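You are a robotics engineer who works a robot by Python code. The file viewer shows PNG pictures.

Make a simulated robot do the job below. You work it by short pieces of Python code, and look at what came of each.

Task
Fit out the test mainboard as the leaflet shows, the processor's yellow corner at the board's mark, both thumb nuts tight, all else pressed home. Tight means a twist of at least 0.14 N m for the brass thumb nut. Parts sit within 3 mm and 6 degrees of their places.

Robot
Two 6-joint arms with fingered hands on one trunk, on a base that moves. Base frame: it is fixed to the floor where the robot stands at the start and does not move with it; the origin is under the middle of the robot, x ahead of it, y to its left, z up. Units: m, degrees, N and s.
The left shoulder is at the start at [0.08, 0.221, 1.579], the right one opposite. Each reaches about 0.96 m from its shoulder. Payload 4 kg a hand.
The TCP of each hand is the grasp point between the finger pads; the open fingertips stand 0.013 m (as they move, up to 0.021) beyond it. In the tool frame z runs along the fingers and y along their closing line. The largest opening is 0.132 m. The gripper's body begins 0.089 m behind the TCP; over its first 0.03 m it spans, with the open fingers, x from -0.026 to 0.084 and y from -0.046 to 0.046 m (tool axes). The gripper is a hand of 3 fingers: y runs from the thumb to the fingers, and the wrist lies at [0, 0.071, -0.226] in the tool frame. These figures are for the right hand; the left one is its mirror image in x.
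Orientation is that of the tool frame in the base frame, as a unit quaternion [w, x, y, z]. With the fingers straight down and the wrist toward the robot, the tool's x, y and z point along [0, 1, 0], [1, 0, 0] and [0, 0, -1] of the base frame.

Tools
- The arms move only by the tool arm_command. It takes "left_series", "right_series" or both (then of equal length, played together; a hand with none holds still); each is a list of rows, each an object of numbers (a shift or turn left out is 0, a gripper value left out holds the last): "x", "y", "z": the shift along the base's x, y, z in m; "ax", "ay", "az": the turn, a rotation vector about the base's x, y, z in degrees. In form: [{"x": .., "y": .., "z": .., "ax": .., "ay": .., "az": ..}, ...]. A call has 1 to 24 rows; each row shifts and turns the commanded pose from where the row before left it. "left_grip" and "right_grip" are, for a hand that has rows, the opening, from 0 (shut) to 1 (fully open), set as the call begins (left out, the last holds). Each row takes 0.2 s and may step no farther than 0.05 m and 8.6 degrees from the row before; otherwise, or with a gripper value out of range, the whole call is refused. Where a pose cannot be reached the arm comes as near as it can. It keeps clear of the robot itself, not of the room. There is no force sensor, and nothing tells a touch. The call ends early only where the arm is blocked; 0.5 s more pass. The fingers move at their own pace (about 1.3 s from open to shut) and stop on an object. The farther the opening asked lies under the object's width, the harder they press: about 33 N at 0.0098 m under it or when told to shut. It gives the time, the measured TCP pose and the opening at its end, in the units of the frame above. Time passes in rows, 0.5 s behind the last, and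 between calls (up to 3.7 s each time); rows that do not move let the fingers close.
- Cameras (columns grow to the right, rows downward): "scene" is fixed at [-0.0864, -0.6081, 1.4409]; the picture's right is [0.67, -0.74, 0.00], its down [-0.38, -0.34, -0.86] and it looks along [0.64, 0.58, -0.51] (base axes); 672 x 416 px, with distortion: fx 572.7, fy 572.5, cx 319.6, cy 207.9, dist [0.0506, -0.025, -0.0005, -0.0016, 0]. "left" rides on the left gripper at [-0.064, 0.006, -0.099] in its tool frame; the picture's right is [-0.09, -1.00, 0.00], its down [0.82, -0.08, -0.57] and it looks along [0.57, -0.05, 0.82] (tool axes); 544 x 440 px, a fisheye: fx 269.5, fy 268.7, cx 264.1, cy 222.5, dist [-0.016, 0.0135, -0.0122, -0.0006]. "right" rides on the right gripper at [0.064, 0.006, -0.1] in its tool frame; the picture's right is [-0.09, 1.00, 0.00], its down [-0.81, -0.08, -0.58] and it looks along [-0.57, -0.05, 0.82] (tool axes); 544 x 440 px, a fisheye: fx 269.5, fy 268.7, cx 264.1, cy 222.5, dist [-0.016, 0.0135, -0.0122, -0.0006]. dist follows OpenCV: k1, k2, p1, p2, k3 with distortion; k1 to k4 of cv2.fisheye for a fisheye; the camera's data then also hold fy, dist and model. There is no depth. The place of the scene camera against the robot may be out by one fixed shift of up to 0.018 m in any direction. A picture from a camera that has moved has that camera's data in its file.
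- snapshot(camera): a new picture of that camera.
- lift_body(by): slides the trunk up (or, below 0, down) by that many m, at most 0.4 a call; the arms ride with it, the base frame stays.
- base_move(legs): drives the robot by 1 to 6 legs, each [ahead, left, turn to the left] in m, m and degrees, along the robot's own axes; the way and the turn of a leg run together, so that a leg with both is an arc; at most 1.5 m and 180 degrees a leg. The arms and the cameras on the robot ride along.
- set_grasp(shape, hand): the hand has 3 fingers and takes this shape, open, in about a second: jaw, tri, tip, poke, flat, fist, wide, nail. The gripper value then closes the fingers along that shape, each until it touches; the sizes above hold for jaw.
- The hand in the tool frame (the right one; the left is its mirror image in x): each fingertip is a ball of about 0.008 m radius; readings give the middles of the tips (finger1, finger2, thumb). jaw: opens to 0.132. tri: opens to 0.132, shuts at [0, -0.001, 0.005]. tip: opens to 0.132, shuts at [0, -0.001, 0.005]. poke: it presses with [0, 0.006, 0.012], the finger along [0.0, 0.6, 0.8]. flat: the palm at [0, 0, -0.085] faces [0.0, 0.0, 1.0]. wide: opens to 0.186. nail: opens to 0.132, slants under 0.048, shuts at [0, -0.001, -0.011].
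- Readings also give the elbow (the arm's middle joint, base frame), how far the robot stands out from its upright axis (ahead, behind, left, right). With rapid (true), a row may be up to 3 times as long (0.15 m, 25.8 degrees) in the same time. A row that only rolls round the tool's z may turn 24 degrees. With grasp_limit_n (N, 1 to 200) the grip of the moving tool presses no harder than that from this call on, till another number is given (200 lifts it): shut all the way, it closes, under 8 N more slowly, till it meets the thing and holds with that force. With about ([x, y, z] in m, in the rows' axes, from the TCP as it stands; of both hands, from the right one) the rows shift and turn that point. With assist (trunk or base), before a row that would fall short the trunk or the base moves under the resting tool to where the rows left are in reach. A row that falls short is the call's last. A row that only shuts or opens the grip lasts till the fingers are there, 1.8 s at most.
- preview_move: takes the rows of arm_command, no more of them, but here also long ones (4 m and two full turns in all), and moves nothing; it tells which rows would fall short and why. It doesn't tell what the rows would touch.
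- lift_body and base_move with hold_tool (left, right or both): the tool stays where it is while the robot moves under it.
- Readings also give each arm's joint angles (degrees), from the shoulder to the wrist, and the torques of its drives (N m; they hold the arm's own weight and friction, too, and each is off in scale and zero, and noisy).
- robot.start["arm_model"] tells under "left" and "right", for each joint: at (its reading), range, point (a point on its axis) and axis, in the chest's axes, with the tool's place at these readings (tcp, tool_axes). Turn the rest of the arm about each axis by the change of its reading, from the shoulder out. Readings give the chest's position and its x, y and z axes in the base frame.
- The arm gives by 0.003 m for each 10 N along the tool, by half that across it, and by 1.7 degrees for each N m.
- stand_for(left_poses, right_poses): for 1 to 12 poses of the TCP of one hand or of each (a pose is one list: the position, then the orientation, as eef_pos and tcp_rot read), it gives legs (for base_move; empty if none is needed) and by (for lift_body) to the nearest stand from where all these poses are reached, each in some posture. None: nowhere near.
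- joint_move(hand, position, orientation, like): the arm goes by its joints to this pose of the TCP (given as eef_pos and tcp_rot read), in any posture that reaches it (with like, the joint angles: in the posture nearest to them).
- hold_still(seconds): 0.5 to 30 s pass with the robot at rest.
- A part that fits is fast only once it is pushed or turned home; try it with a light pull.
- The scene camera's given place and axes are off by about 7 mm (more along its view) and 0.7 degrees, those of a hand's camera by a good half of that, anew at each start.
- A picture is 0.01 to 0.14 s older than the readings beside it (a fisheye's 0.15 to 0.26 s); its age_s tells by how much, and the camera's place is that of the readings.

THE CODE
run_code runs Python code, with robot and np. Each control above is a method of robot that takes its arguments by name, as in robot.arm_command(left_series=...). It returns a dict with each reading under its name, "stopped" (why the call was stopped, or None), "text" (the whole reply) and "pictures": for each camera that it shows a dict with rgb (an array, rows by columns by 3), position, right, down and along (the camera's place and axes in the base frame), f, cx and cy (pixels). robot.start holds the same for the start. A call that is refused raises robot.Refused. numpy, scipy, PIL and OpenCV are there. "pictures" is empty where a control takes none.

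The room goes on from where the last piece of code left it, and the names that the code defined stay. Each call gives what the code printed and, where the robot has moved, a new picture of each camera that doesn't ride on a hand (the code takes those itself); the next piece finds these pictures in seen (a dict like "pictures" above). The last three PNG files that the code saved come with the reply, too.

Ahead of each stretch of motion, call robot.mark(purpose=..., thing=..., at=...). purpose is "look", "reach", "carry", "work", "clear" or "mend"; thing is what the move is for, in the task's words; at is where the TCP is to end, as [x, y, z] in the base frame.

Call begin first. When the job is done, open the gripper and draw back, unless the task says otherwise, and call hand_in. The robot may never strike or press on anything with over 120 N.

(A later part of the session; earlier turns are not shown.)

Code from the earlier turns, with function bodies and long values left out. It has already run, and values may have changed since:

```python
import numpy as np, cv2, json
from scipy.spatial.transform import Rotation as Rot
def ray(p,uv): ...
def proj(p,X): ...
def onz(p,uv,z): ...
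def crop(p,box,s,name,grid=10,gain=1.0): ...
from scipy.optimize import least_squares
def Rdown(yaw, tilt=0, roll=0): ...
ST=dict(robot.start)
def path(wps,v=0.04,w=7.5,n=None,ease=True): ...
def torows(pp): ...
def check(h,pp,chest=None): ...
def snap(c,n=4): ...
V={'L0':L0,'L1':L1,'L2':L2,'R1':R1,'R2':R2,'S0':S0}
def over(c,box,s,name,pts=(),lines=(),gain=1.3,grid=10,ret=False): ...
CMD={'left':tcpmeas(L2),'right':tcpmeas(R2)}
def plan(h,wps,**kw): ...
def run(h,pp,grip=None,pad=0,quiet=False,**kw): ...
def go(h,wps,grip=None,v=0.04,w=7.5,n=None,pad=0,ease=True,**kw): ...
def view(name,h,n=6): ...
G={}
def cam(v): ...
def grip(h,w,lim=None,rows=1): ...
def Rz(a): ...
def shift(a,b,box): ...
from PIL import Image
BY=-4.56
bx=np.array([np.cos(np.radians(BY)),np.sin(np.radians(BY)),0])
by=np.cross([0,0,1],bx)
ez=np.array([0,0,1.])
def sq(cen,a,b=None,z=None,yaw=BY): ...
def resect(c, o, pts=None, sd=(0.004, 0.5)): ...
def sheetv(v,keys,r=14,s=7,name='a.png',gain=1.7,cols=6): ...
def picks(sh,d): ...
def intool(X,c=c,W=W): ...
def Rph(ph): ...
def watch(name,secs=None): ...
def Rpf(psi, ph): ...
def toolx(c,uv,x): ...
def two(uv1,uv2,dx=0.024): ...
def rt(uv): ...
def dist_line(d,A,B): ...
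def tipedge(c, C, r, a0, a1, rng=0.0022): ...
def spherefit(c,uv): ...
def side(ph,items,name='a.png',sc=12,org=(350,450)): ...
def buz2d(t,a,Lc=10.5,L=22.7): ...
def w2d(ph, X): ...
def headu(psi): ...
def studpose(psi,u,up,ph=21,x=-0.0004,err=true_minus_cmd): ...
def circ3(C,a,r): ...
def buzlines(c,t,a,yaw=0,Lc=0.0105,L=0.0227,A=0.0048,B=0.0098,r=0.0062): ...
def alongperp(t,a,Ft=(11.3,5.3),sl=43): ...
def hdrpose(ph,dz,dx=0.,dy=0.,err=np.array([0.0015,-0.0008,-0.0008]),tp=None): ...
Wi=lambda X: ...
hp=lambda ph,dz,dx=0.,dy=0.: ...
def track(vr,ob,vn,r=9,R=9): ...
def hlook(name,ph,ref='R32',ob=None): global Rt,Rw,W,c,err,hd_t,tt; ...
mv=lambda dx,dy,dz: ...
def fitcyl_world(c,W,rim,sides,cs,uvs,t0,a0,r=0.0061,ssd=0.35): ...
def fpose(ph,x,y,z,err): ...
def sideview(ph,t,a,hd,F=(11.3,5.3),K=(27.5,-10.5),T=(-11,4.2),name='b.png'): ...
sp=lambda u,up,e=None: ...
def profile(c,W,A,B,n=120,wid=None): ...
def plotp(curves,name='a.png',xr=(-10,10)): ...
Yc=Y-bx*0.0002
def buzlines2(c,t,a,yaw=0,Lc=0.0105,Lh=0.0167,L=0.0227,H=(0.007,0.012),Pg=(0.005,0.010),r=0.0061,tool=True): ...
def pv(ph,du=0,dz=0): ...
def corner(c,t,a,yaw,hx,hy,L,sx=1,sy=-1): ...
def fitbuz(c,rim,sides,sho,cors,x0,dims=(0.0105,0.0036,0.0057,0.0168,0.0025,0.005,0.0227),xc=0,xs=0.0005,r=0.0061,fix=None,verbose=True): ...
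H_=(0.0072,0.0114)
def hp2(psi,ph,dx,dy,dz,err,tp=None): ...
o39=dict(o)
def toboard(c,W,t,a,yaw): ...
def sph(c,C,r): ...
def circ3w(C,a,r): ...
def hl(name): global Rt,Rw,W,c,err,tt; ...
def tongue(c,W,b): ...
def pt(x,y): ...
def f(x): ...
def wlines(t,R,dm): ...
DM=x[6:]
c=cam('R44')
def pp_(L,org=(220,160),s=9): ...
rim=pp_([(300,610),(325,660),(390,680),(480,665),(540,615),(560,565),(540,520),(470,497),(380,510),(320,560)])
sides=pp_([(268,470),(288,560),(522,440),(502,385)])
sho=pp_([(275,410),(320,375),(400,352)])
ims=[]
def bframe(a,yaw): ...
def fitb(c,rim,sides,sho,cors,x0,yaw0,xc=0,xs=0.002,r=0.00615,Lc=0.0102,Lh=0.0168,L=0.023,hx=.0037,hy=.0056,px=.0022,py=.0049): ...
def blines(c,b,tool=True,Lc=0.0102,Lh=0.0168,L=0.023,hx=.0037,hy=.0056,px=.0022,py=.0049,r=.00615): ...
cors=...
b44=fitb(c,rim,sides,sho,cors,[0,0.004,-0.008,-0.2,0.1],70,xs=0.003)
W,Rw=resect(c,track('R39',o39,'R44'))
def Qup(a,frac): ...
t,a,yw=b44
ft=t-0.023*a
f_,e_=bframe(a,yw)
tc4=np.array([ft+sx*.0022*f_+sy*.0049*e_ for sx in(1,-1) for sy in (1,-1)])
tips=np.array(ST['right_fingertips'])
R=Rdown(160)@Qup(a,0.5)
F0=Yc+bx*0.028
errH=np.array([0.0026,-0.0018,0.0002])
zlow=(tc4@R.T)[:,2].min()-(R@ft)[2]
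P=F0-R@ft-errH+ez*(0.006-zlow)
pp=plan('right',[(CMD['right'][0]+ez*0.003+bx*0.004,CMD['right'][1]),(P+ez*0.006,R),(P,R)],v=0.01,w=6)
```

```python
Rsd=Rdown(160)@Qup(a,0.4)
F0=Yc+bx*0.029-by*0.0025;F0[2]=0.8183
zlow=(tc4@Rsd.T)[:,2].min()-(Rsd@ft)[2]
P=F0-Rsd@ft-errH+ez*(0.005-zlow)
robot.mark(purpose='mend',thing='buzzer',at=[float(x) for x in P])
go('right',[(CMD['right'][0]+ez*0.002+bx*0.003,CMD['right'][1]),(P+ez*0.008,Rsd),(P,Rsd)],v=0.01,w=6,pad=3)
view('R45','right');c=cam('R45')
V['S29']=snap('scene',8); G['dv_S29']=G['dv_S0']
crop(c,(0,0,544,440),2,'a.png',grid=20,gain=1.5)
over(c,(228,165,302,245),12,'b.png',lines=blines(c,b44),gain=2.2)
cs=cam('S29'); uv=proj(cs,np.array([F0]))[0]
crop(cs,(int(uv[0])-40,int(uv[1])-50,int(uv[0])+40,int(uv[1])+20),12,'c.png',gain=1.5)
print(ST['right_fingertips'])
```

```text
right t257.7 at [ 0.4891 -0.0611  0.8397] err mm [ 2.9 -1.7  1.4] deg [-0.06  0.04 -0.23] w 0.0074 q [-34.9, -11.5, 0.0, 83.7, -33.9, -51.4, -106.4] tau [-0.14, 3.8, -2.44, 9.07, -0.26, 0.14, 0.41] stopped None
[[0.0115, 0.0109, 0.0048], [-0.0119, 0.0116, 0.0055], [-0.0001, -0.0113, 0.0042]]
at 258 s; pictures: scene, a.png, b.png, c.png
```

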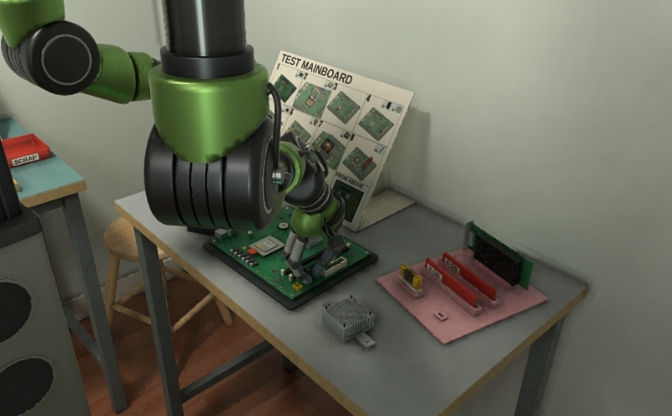

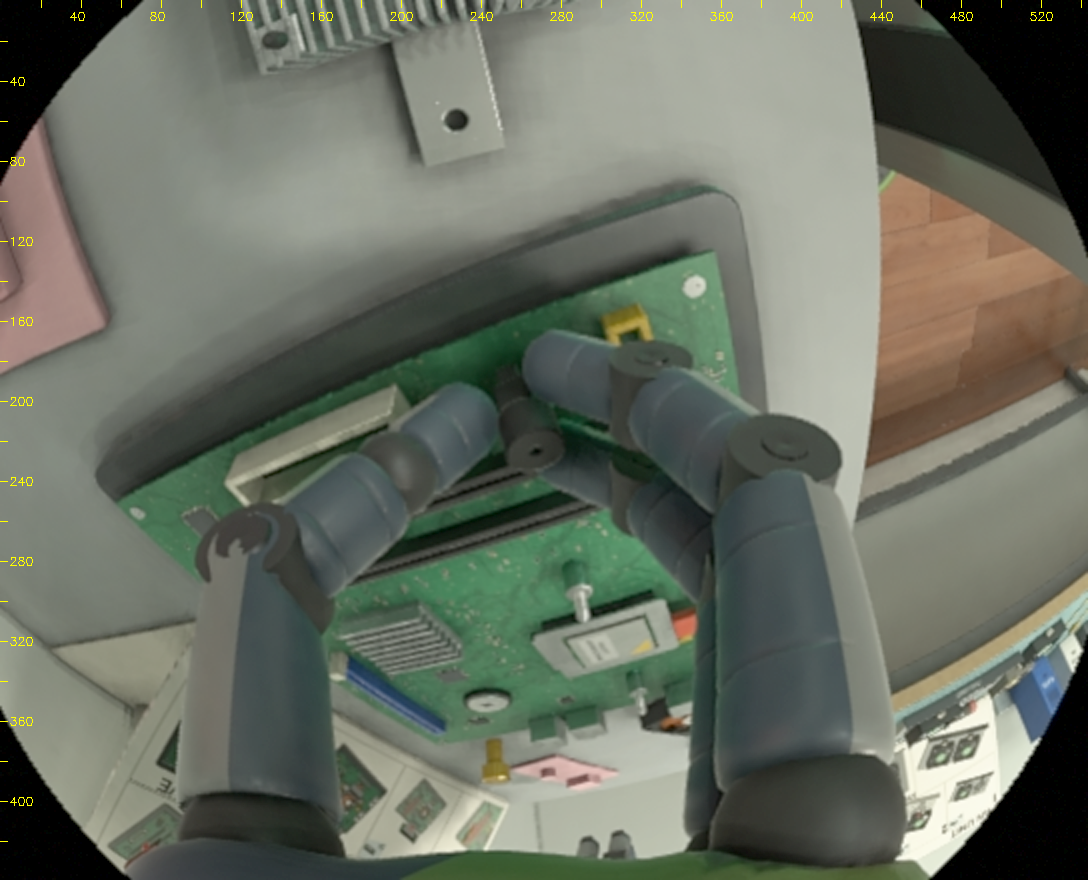

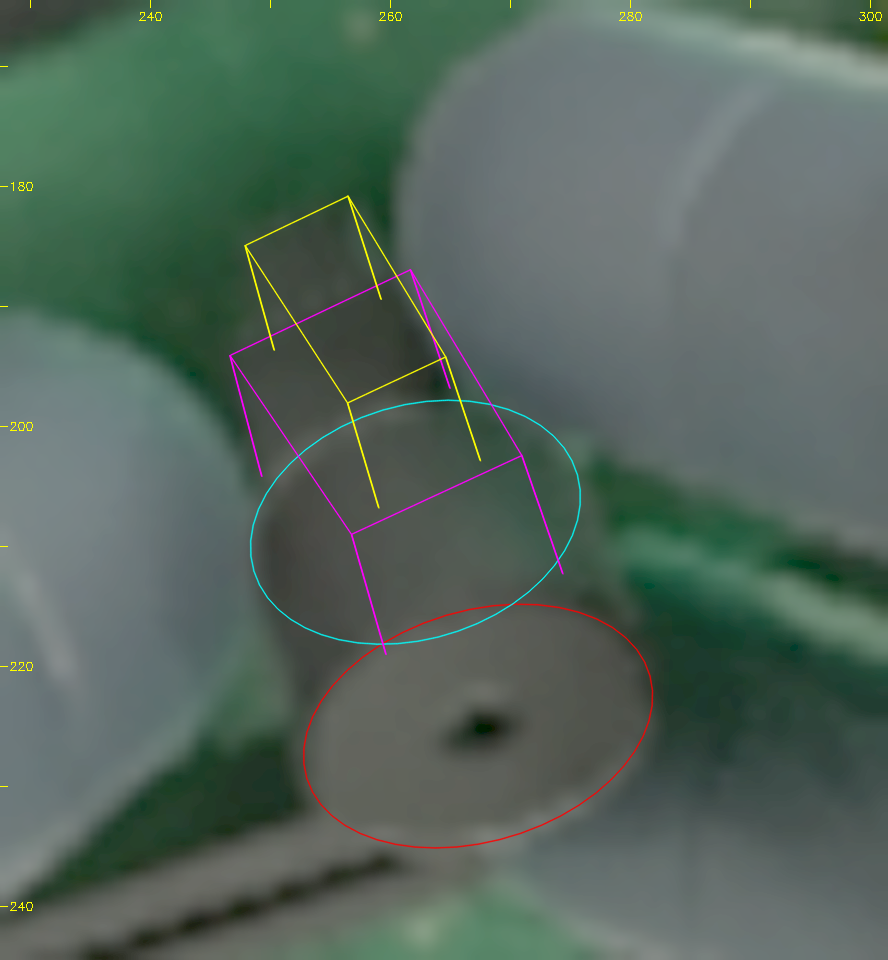

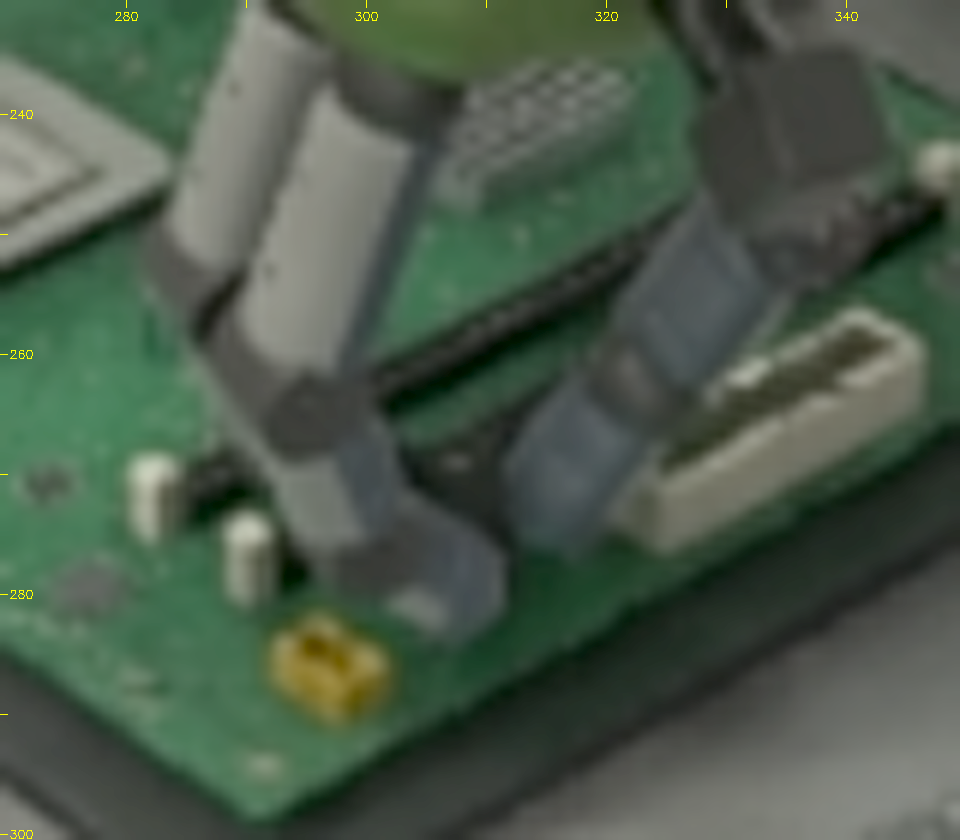

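```python
keys=[k for k in G if isinstance(G[k],np.ndarray) and G[k].shape==(3,) and not k.startswith(('off','odo'))]
print({k:G[k].round(4).tolist() for k in keys})
im=over(c,(0,0,544,440),2,'a.png',pts=[np.array([G[k] for k in keys])],gain=1.4,grid=20)
for k in keys:
    uv=proj(c,G[k][None])[0]
    if 0<uv[0]<544 and 0<uv[1]<440: cv2.putText(im,k,(int(uv[0]*2+3),int(uv[1]*2)),0,.4,(255,255,0),1)
Image.fromarray(im).save('a.png')
```

```text
{'sFL': [0.6421, 0.1495, 0.8186], 'coin': [0.583, 0.1014, 0.8193], 'cD': [0.6036, 0.1296, 0.8187], 'cE': [0.5845, 0.0693, 0.8184], 'cC': [0.5514, 0.1301, 0.8185], 'keyP': [0.6236, 0.1075, 0.8248], 'nutA': [0.64, 0.2152, 0.8303], 'nutB': [0.5009, 0.353, 0.8299], 'fan': [0.4973, 0.2416, 0.8148], 'mFR': [0.6387, 0.2568, 0.8051], 'mNR': [0.5925, 0.262, 0.8041], 'mFL': [0.6504, 0.3653, 0.8048], 'tNL': [0.428, 0.4775, 0.8015], 'sNR': [0.4382, -0.0641, 0.8185], 'sNL': [0.4572, 0.1653, 0.8185], 'sFR': [0.6236, -0.0795, 0.8185], 'cA': [0.4511, -0.016, 0.8182], 'cB': [0.4649, 0.0067, 0.8187], 'sock': [0.5079, 0.0707, 0.8203], 'r1n': [0.4663, -0.0341, 0.8293], 'r2n': [0.4679, -0.0133, 0.8295], 'r1f': [0.6104, -0.0464, 0.829], 'r2f': [0.6122, -0.0255, 0.8292], 'studR': [0.5032, 0.0187, 0.8407], 'studL': [0.5124, 0.1231, 0.8397], 'yel': [0.4578, -0.0586, 0.8246], 'hsL': [0.4706, -0.1206, 0.8076], 'mNL': [0.6038, 0.37, 0.8047], 'cpuY': [0.6055, 0.3394, 0.8185], 'cpuNR': [0.6023, 0.3041, 0.807], 'cpuFL': [0.6425, 0.3358, 0.8188], 'lidNR': [0.6052, 0.3062, 0.8114], 'lidNL': [0.6079, 0.3344, 0.8199], 'post': [0.6176, 0.2817, 0.8148], 'cell': [0.6256, 0.2786, 0.815], 'fBR': [0.5334, 0.0451, 0.8232], 'fBL': [0.5368, 0.0905, 0.8238], 'fTR': [0.5524, 0.0436, 0.8735], 'fTL': [0.5561, 0.0897, 0.872], 'tabR': [0.5611, 0.059, 0.8861], 'tabL': [0.5634, 0.074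, 0.8846], 'skNR': [0.4832, 0.051, 0.8215], 'skNL': [0.4877, 0.0959, 0.8205], 'skFR': [0.5278, 0.0475, 0.825], 'skFL': [0.5327, 0.0916, 0.8228], 'gNR': [0.4876, 0.0547, 0.8219], 'gNL': [0.4912, 0.0913, 0.8202], 'gFR': [0.5245, 0.0506, 0.8224], 'gFL': [0.5287, 0.0872, 0.8201], 'cF': [0.6019, -0.0627, 0.8182], 'pp': [0.6171, 0.0277, 0.8289], 'bNL': [0.5852, -0.1316, 0.8046], 'cpuFR': [0.6392, 0.3007, 0.807], 'lidFR': [0.6364, 0.3034, 0.8117], 'lidFL': [0.6393, 0.3316, 0.8202], 'pedNL': [0.6141, 0.3533, 0.8133], 'pedFL': [0.6374, 0.3509, 0.8147], 'hsR': [0.4436, -0.2217, 0.8091], 'bNR': [0.5234, -0.3103, 0.8048], 'bFR': [0.7393, -0.3855, 0.8049], 't1': [-0.0187, 0.0717, -0.0147], 't2': [-0.0177, 0.0789, 0.0027], 't3': [-0.0162, 0.0634, -0.0439], 't4': [-0.0164, 0.0606, -0.0507], 't5': [-0.0154, 0.0364, -0.085], 't6': [-0.0166, 0.0435, -0.0748], 't7': [-0.006, -0.0639, -0.0449], 't8': [-0.0042, -0.0655, -0.0547], 't9': [-0.0043, -0.0844, 0.005], 't10': [-0.0054, -0.0356, -0.0823], 'plus': [0.6278, 0.2785, 0.8145], 'buz': [0.5711, -0.2749, 0.831], 'collar': [0.5031, 0.0182, 0.829]}
at 258 s; pictures: a.png
```

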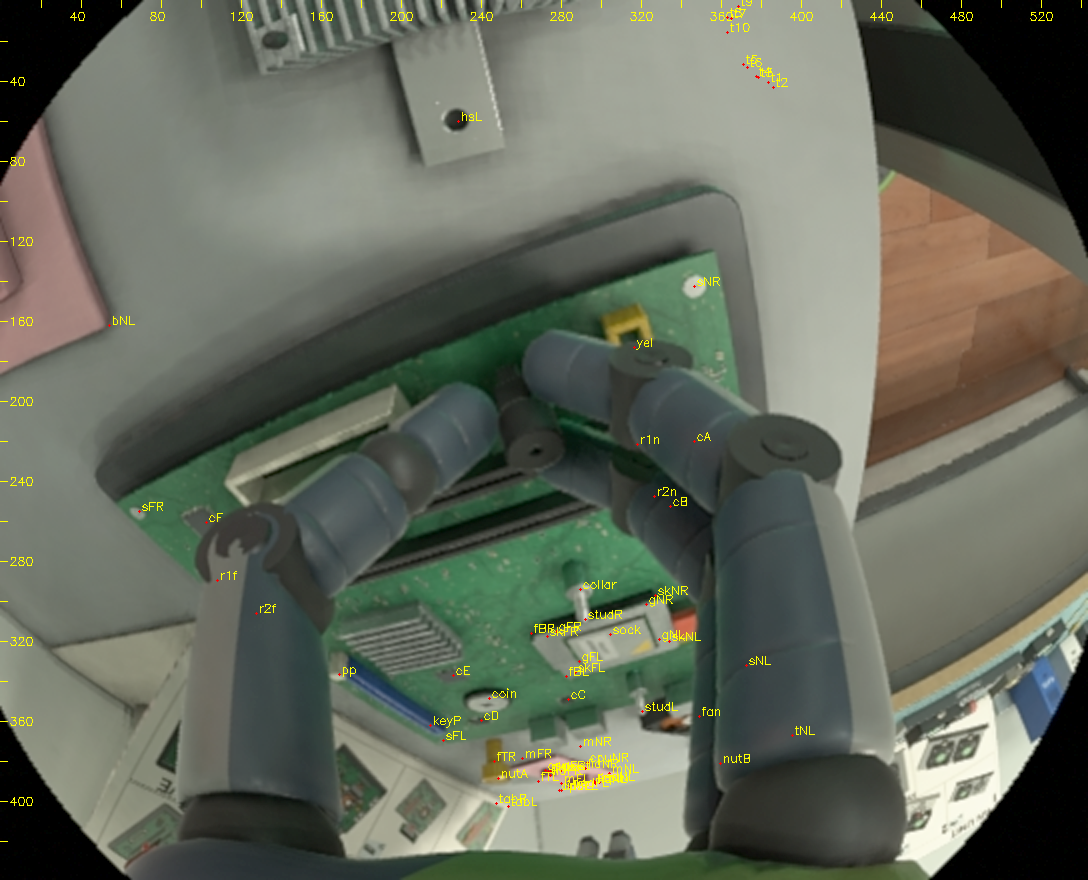

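```python
sh=sheetv('R45',['hsL','sNR','sFR','studR','studL','pp','cC','cD','cE','nutA','bNL','yel'],r=12,s=10,cols=6)
```

```text
at 258 s; pictures: a.png
```

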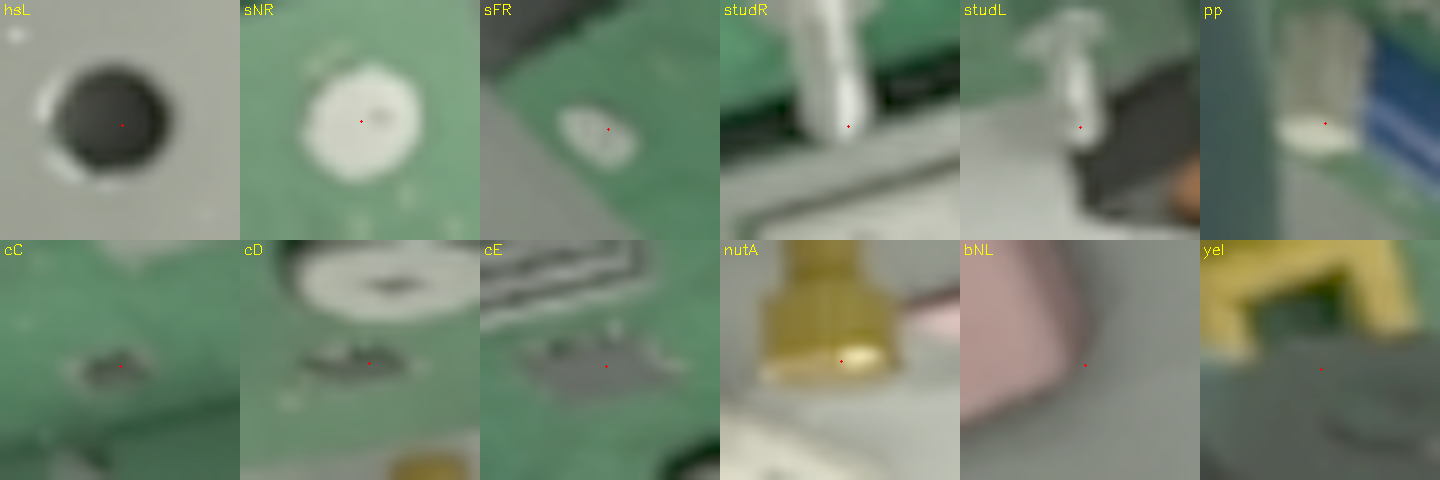

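```python
o45=picks(sh,{'hsL':(112,120),'sNR':(363,123),'sFR':(598,137),'studR':(838,131),'studL':(1080,135),'pp':(1315,134),'cC':(115,370),'cD':(357,367),'cE':(598,372),'nutA':(830,368)})
W,Rw=resect(c,o45); tt,Rt=c['tcp']; err=(tt-CMD['right'][0])-(W(tt)-tt); print('err',(err*1e3).round(2))
toboard(c,W,*b44)
dW=W(tt)-tt
print('foot corners above board',(((tt+tc4@Rt.T)-dW)[:,2]-0.8183)*1e3,'ball bottoms',(((tt+tips@Rt.T)-dW)[:,2]-[.0085,.0085,.01]-0.8183)*1e3)
hdl=[W(np.array(sq(Yc,0.00295,0.0055))),W(np.array(sq(Yc,0.0046,0.0071)))]
over(c,(290,140,340,185),18,'a.png',lines=hdl,gain=1.5)
```

```text
t [ 0.4894 -0.0617  0.8391] ypr [-0.11 -0.11 -0.08] sd [0.15 0.16 0.34] [0.11 0.16 0.07] rms px 0.25
world seen shifted by mm [ 0.22 -0.43  0.85] {'hsL': [0.1, 0.0], 'sNR': [-0.3, -0.0], 'sFR': [-0.5, -0.1], 'studR': [0.4, 0.4], 'studL': [-0.5, -0.2], 'pp': [0.1, -0.3], 'cC': [-0.2, 0.2], 'cD': [0.4, 0.2], 'cE': [0.0, 0.1], 'nutA': [0.4, -0.2]}
err [ 2.74 -1.4  -0.94]
BOARD top [27.5  1.7 21.2] foot [29.  -2.1 -1.1] lean x -4.1 y 9.7, twist 3.5 fingers [array([17.6, -7.3,  7.8]), array([23.3, 15.4,  9.3]), array([42.1, -2.2,  7.8])]
foot corners above board [3.85418924 5.5454725  4.11807055 5.80935381] ball bottoms [5.54308334 7.09819035 4.06026097]
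at 258 s; pictures: a.png
```

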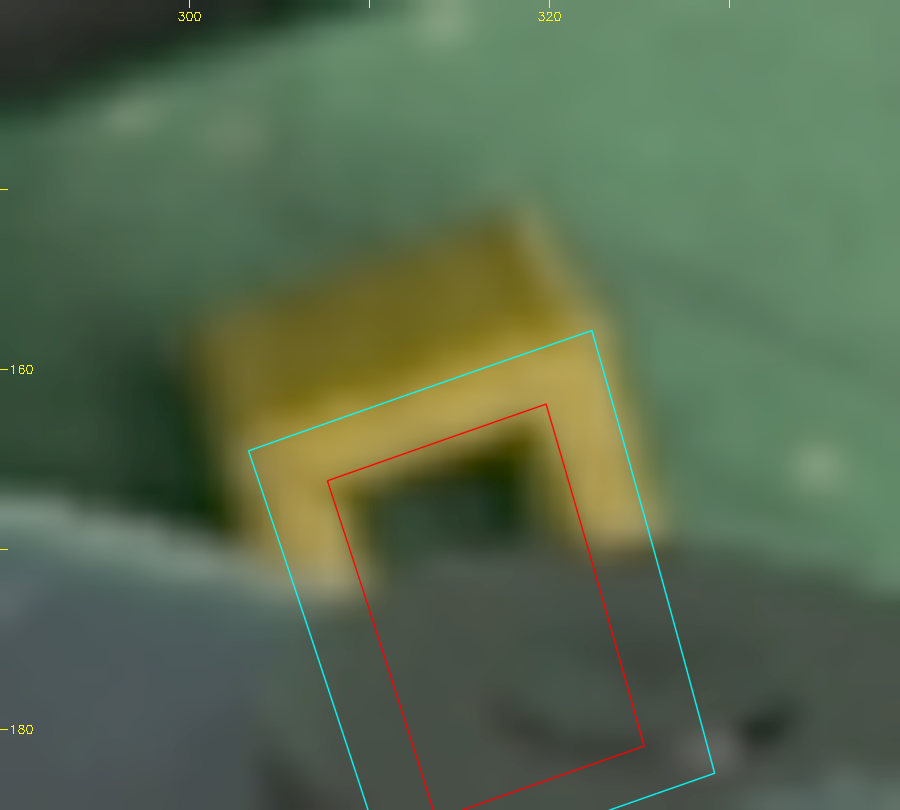

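```python
robot.mark(purpose='mend',thing='buzzer',at=[float(x) for x in CMD['right'][0]-ez*0.004])
go('right',[mv(0,0,-4.0)],n=2,pad=1)
view('R46','right');c=cam('R46')
print('buzzer shift',shift(V['R45'],V['R46'],(252,212,284,238)))
W,Rw=resect(c,track('R45',o45,'R46')); tt,Rt=c['tcp']; err=(tt-CMD['right'][0])-(W(tt)-tt); print('err',(err*1e3).round(2)); dW=W(tt)-tt
print('foot corners above board',(((tt+tc4@Rt.T)-dW)[:,2]-0.8183)*1e3,'ball bottoms',(((tt+tips@Rt.T)-dW)[:,2]-[.0085,.0085,.01]-0.8183)*1e3)
over(c,(228,165,302,245),12,'b.png',lines=blines(c,b44),gain=2.2)
```

```text
right t258.8 at [ 0.4885 -0.0607  0.8342] err mm [ 2.3 -1.3 -0.1] deg [-0.06  0.04 -0.23] w 0.0074 q [-35.0, -11.3, 0.0, 82.9, -34.2, -50.9, -105.8] tau [-1.47, 3.35, -2.59, 8.21, -0.34, 0.36, 0.36] stopped None
buzzer shift (array([0.01, 1.01], dtype=float32), 0.865)
t [ 0.4874 -0.0601  0.8338] ypr [-0.04 -0.2  -0.05] sd [0.17 0.17 0.37] [0.11 0.17 0.07] rms px 0.39
world seen shifted by mm [-0.72  0.25 -0.36] {'hsL': [0.3, 0.1], 'sNR': [-0.4, -0.1], 'sFR': [-0.3, -0.0], 'studR': [0.6, 0.7], 'studL': [-0.6, -0.0], 'pp': [0.0, -0.5], 'cC': [0.1, 0.3], 'cD': [0.4, -0.0], 'cE': [-1.3, 0.1], 'nutA': [0.5, -0.3]}
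err [ 2.65 -1.14  0.24]
foot corners above board [1.03952227 2.72454939 1.30015213 2.98517926] ball bottoms [2.72944641 4.29392632 1.23062778]
at 259 s; pictures: scene, b.png
```

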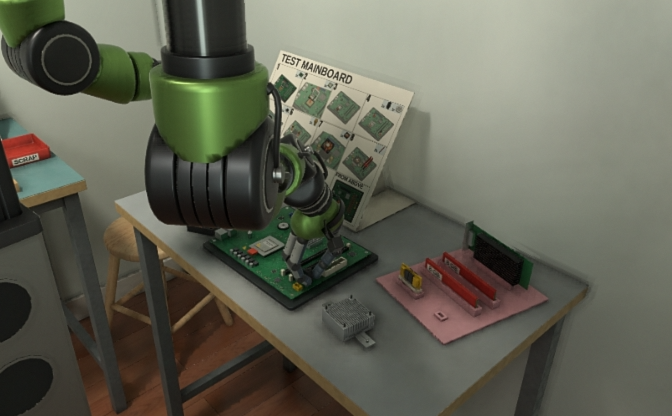

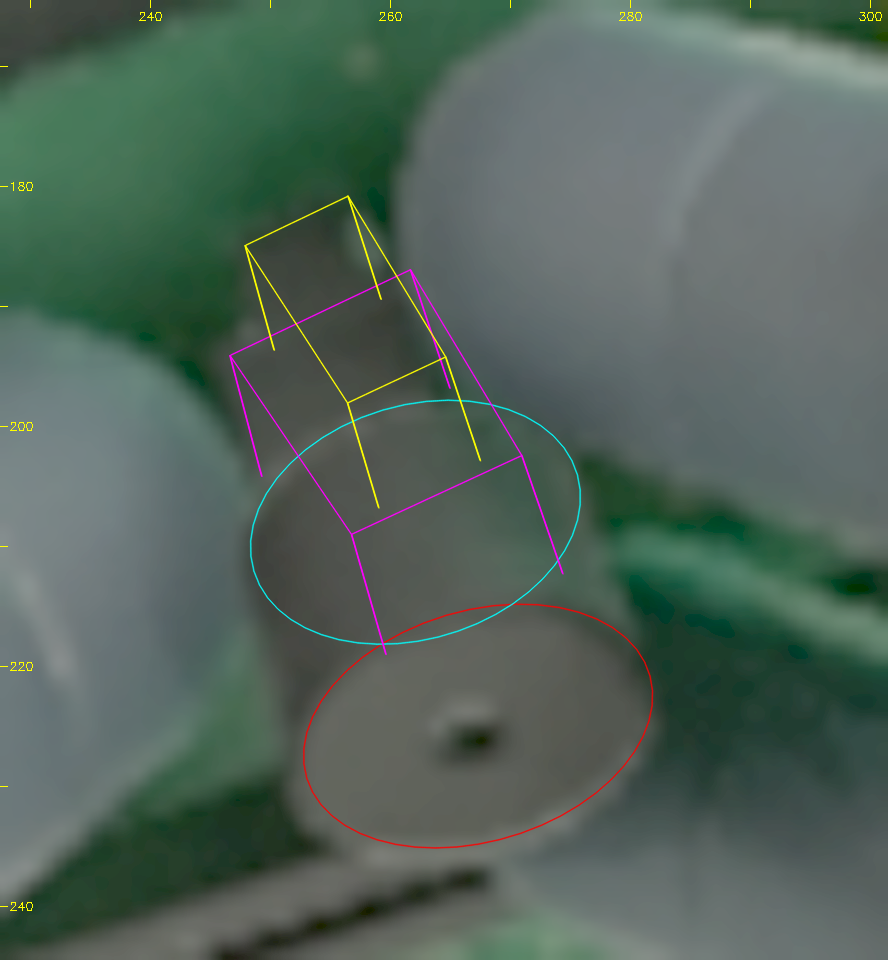

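```python
ftw=tt+Rt@np.array([0.0036,0.0004,0.0147])-dW; print('foot rel header',Rz(-BY)@(ftw-Yc)*1e3)
Rv=Rdown(160)
def cagepose(h,e=np.array([0.0027,-0.0013,0.0])):  # ball centres h above the board
    p=np.r_[ftw[:2],0.8183+h]; return (p-Rv@np.array([0,0.0035,0.0048])-e,Rv)
pp=[CMD['right'],CMD['right']]+path([CMD['right'],cagepose(0.0125)],n=2)[1:]+path([cagepose(0.0125),cagepose(0.0185)],n=2)[1:]
print([(p[0]*1e3).round(1) for p in pp])
robot.mark(purpose='mend',thing='buzzer',at=[float(x) for x in pp[-1][0]])
run('right',pp,grip=0.0102,pad=2)
view('R47','right');c=cam('R47');print(ST['right_fingertips'])
W,Rw=resect(c,track('R45',o45,'R47')); tt,Rt=c['tcp']; err=(tt-CMD['right'][0])-(W(tt)-tt); print('err',(err*1e3).round(2)); dW=W(tt)-tt
crop(c,(228,160,302,240),12,'b.png',gain=2.2)
```

```text
foot rel header [29.27961612 -1.15092484 -4.994077  ]
[array([486.2, -59.4, 834.3]), array([486.2, -59.4, 834.3]), array([486.7, -60.7, 835. ]), array([487.3, -62. , 835.6]), array([487.3, -62. , 838.6]), array([487.3, -62. , 841.6])]
right t260.4 at [ 0.4902 -0.0634  0.842 ] err mm [ 2.9 -1.4  0.4] deg [ 0.19  0.13 -0.27] w 0.0103 q [-39.6, -10.3, 0.0, 82.6, -41.3, -57.0, -101.7] tau [-0.56, 3.82, -2.73, 8.62, -0.34, 0.09, 0.3] stopped None
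[[0.0118, 0.0132, 0.0056], [-0.0125, 0.0136, 0.0057], [-0.0002, -0.0139, 0.0043]]
t [ 0.4896 -0.0637  0.8413] ypr [-0.09  0.16  0.2 ] sd [0.17 0.17 0.4 ] [0.14 0.19 0.07] rms px 0.62
world seen shifted by mm [-0.28 -0.32  0.55] {'hsL': [0.0, -0.1], 'sNR': [0.2, 0.3], 'sFR': [-0.5, -0.1], 'studR': [-0.5, -1.6], 'studL': [-1.0, -0.2], 'pp': [0.5, 0.0], 'cC': [0.1, 0.9], 'cD': [0.2, 1.9], 'nutA': [0.6, -0.3]}
err [ 2.92 -1.06 -1.43]
at 260 s; pictures: scene, b.png
```

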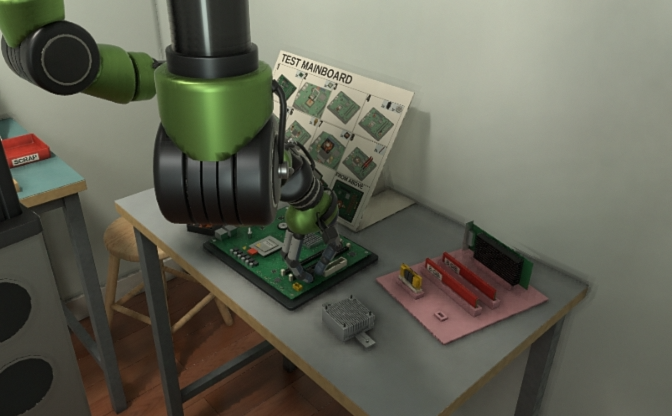

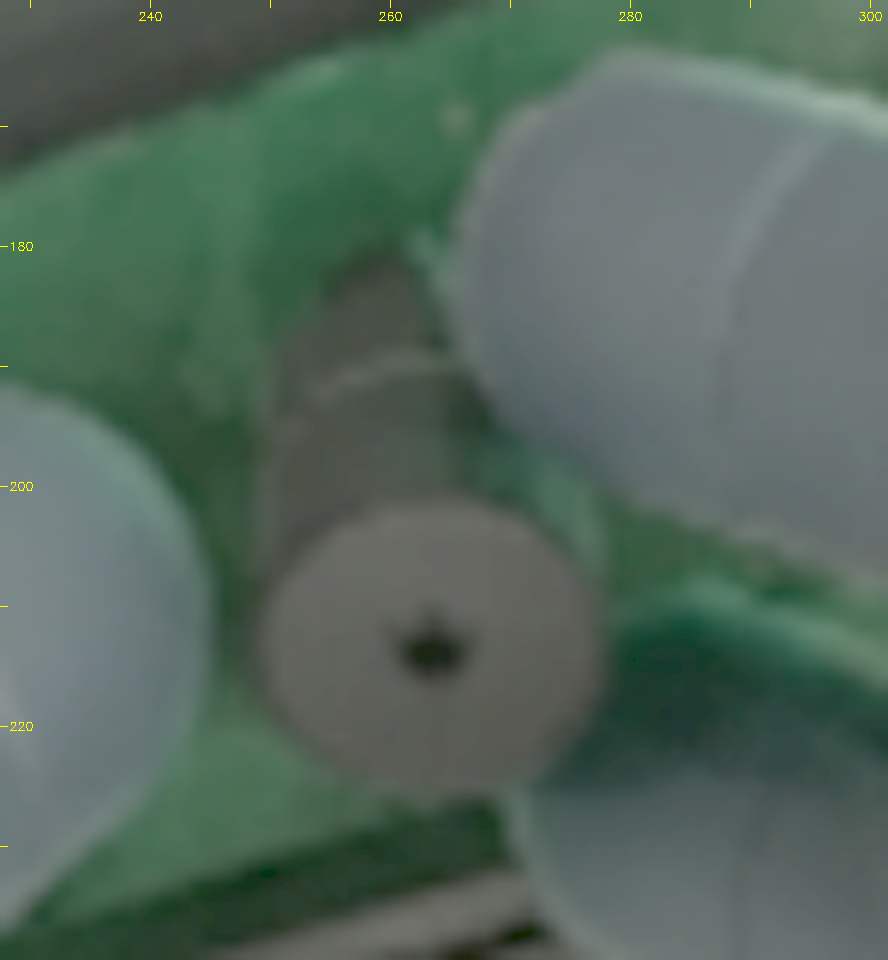

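```python
o_=(228,160)
rim=pp_([(255,650),(285,570),(350,515),(430,497),(510,510),(580,560),(610,640),(590,715),(520,780),(430,803),(340,780),(275,720)],o_,12)
sides=pp_([(250,560),(253,480),(606,560)],o_,12)
sho=pp_([(300,420),(350,387),(420,368),(465,372)],o_,12)
b47=fitb(c,rim,sides,sho,[],[0,0.004,-0.001,0,0],60,xs=0.002)
toboard(c,W,*b47)
# upright standing model
top=onz(c,[rim.mean(0)],0.8183+0.023+dW[2])[0]; print('if standing: top in tool',(Rt.T@(top-tt)*1e3).round(1),'rel header',(Rz(-BY)@(top-dW-Yc)*1e3).round(1))
ims=[]
for yw in (45,60,75):
    ims.append(over(c,(238,168,288,232),10,'a.png',lines=blines(c,(Rt.T@(top-tt),Rt.T@ez,yw)),gain=2.4))
Image.fromarray(np.hstack(ims)).save('a.png')
crop(c,(240,170,280,210),22,'b.png',gain=2.6)
```

```text
top [ 2.1  3.6 -4.1] shoulder [1.6 3.2 6.1] foot [ 0.9  2.6 18.8] lean y 2.6 x 3.0 yaw 60.0+-60.0 r 6.16 sd t [0.67 0.12 1.05] corner res []
BOARD top [28.8 -3.  19.5] foot [30.1 -2.1 -3.1] lean x -3.2 y -2.4, twist 14.4 fingers [array([17. , -9.7,  9.8]), array([23.2, 13.8,  9.8]), array([46.3, -5.5, 11.1])]
if standing: top in tool [ 0.5  3.4 -1.1] rel header [29.4 -1.4 16.7]
at 260 s; pictures: a.png, b.png
```

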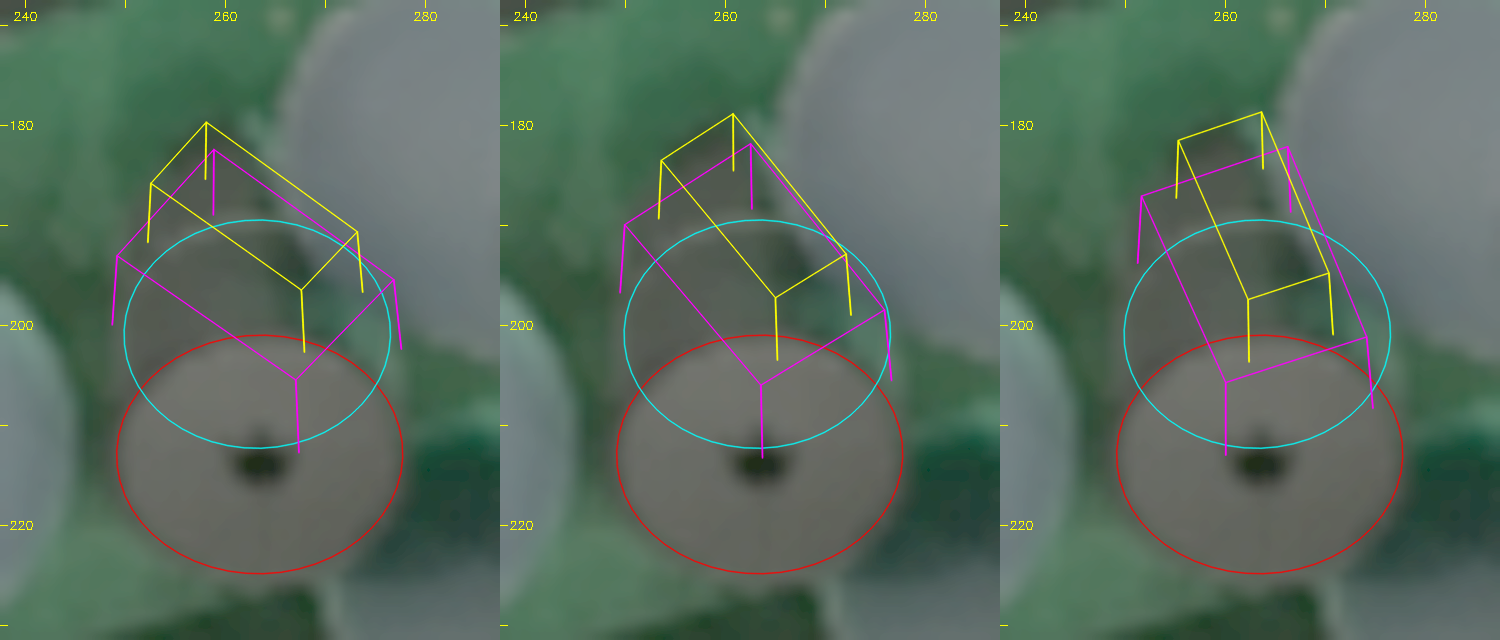

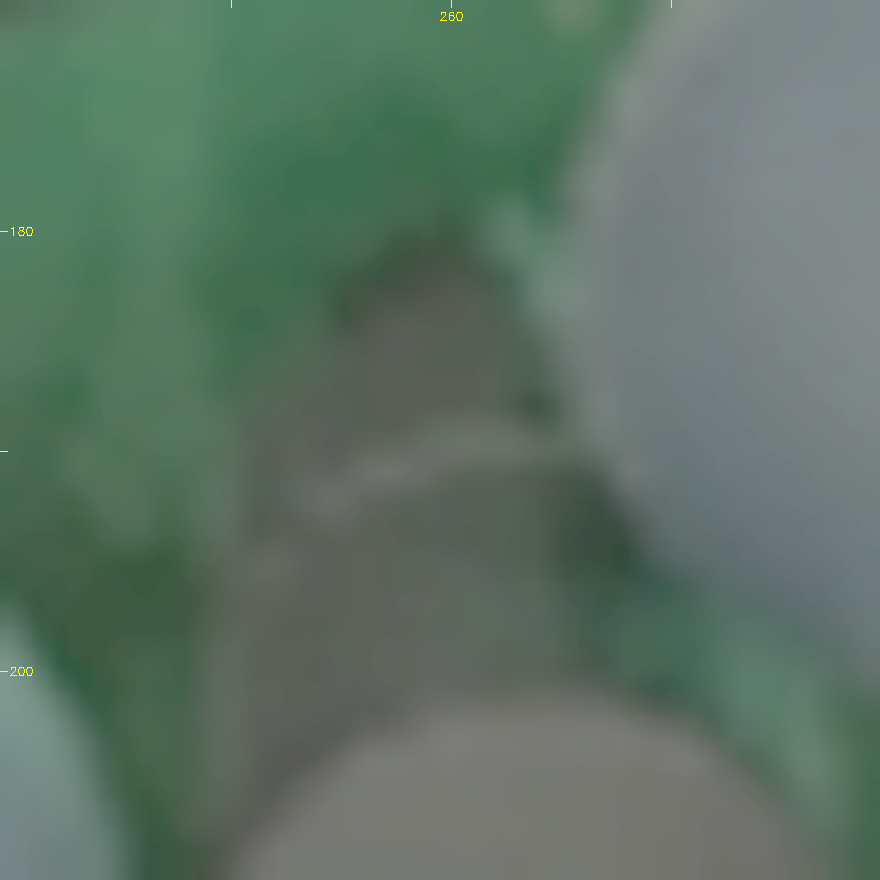

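```python
b47s=(Rt.T@(top-tt),Rt.T@ez,59.)
robot.mark(purpose='mend',thing='buzzer',at=[float(x) for x in CMD['right'][0]])
grip('right',0.0042,rows=2)
view('R48','right');c=cam('R48')
W,Rw=resect(c,track('R45',{k:o45[k] for k in ('hsL','sNR','sFR','studR','studL','pp','cC','nutA')},'R48')); tt,Rt=c['tcp']; err=(tt-CMD['right'][0])-(W(tt)-tt); print('err',(err*1e3).round(2)); dW=W(tt)-tt
print('buzzer top shift',shift(V['R47'],V['R48'],(254,204,274,222)))
over(c,(228,160,302,240),12,'a.png',lines=blines(c,b47s),gain=2.2)
crop(c,(228,160,302,240),12,'b.png',gain=2.2)
```

```text
right t261.9 w 0.0025 tips [[0.0118, 0.0074, 0.0046], [-0.0122, 0.0074, 0.0037], [0.0006, -0.0078, 0.0027]] at [0.4903, -0.0633, 0.8424] stopped None
t [ 0.4895 -0.0638  0.8407] ypr [-0.06  0.16  0.32] sd [0.16 0.16 0.37] [0.12 0.18 0.08] rms px 0.55
world seen shifted by mm [-0.33 -0.44 -0.13] {'hsL': [0.1, 0.0], 'sNR': [0.1, 0.1], 'sFR': [-0.2, 0.1], 'studR': [-0.3, -1.7], 'studL': [-0.8, -0.0], 'pp': [-0.2, 0.0], 'cC': [0.6, 1.2], 'nutA': [0.9, -0.2]}
err [ 2.95 -0.94 -0.61]
buzzer top shift (array([ 4.63, -0.33], dtype=float32), 0)
at 262 s; pictures: scene, a.png, b.png
```

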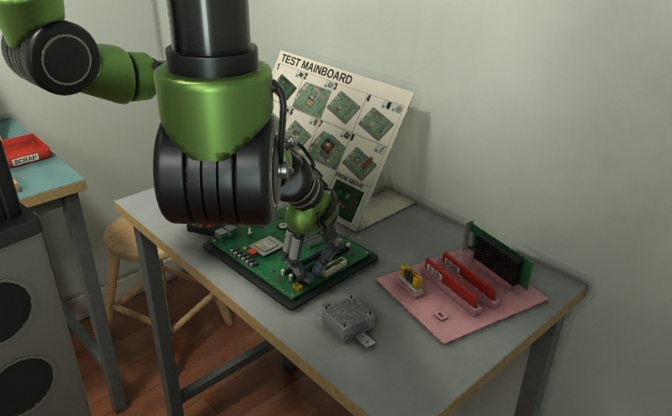

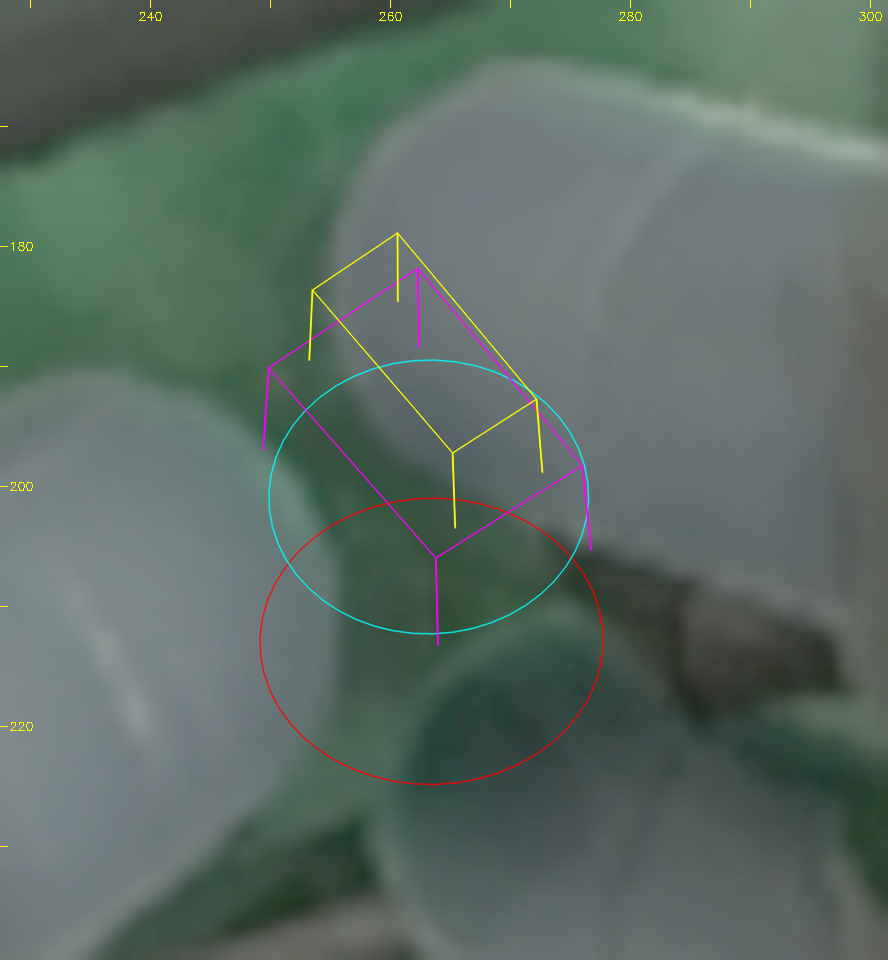

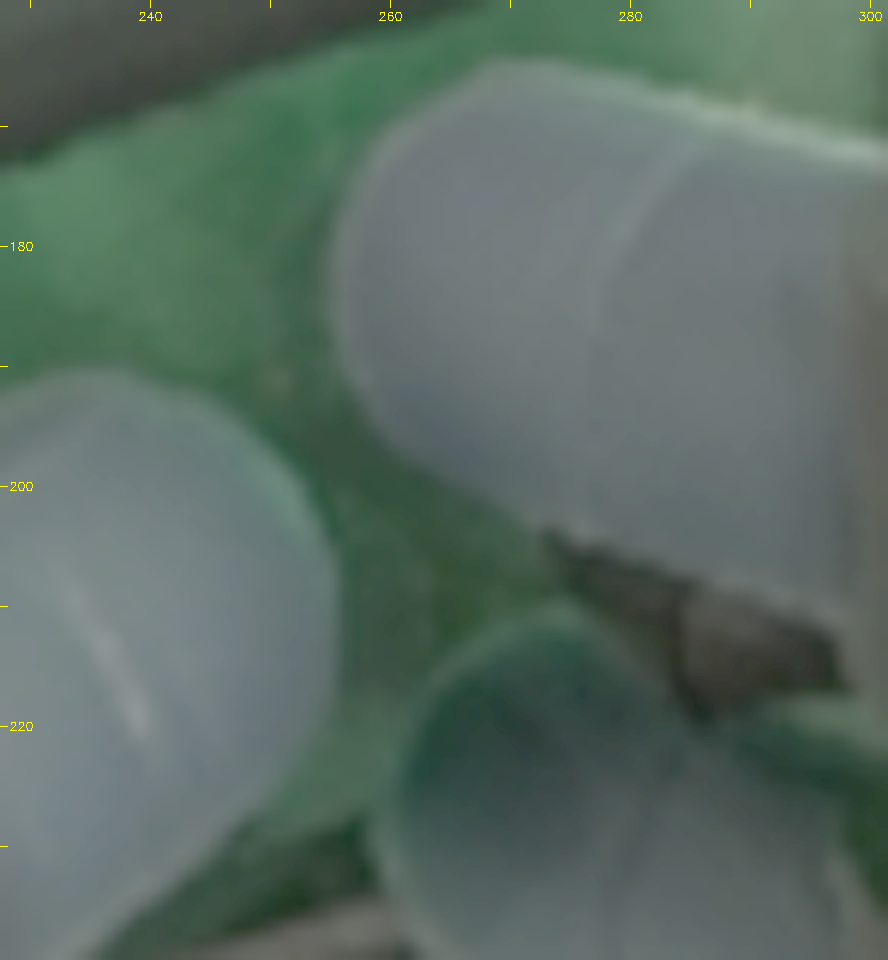

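```python
V['S30']=snap('scene',8); G['dv_S30']=G['dv_S0']
crop(c,(240,140,360,260),8,'a.png',gain=2.0)
cs=cam('S30'); uv=proj(cs,np.array([F0]))[0]
crop(cs,(int(uv[0])-40,int(uv[1])-45,int(uv[0])+30,int(uv[1])+20),14,'c.png',gain=1.5)
view('L76','left');crop(cam('L76'),(0,0,544,440),2,'b.png',grid=20,gain=1.3)
```

```text
at 262 s; pictures: a.png, c.png, b.png
```

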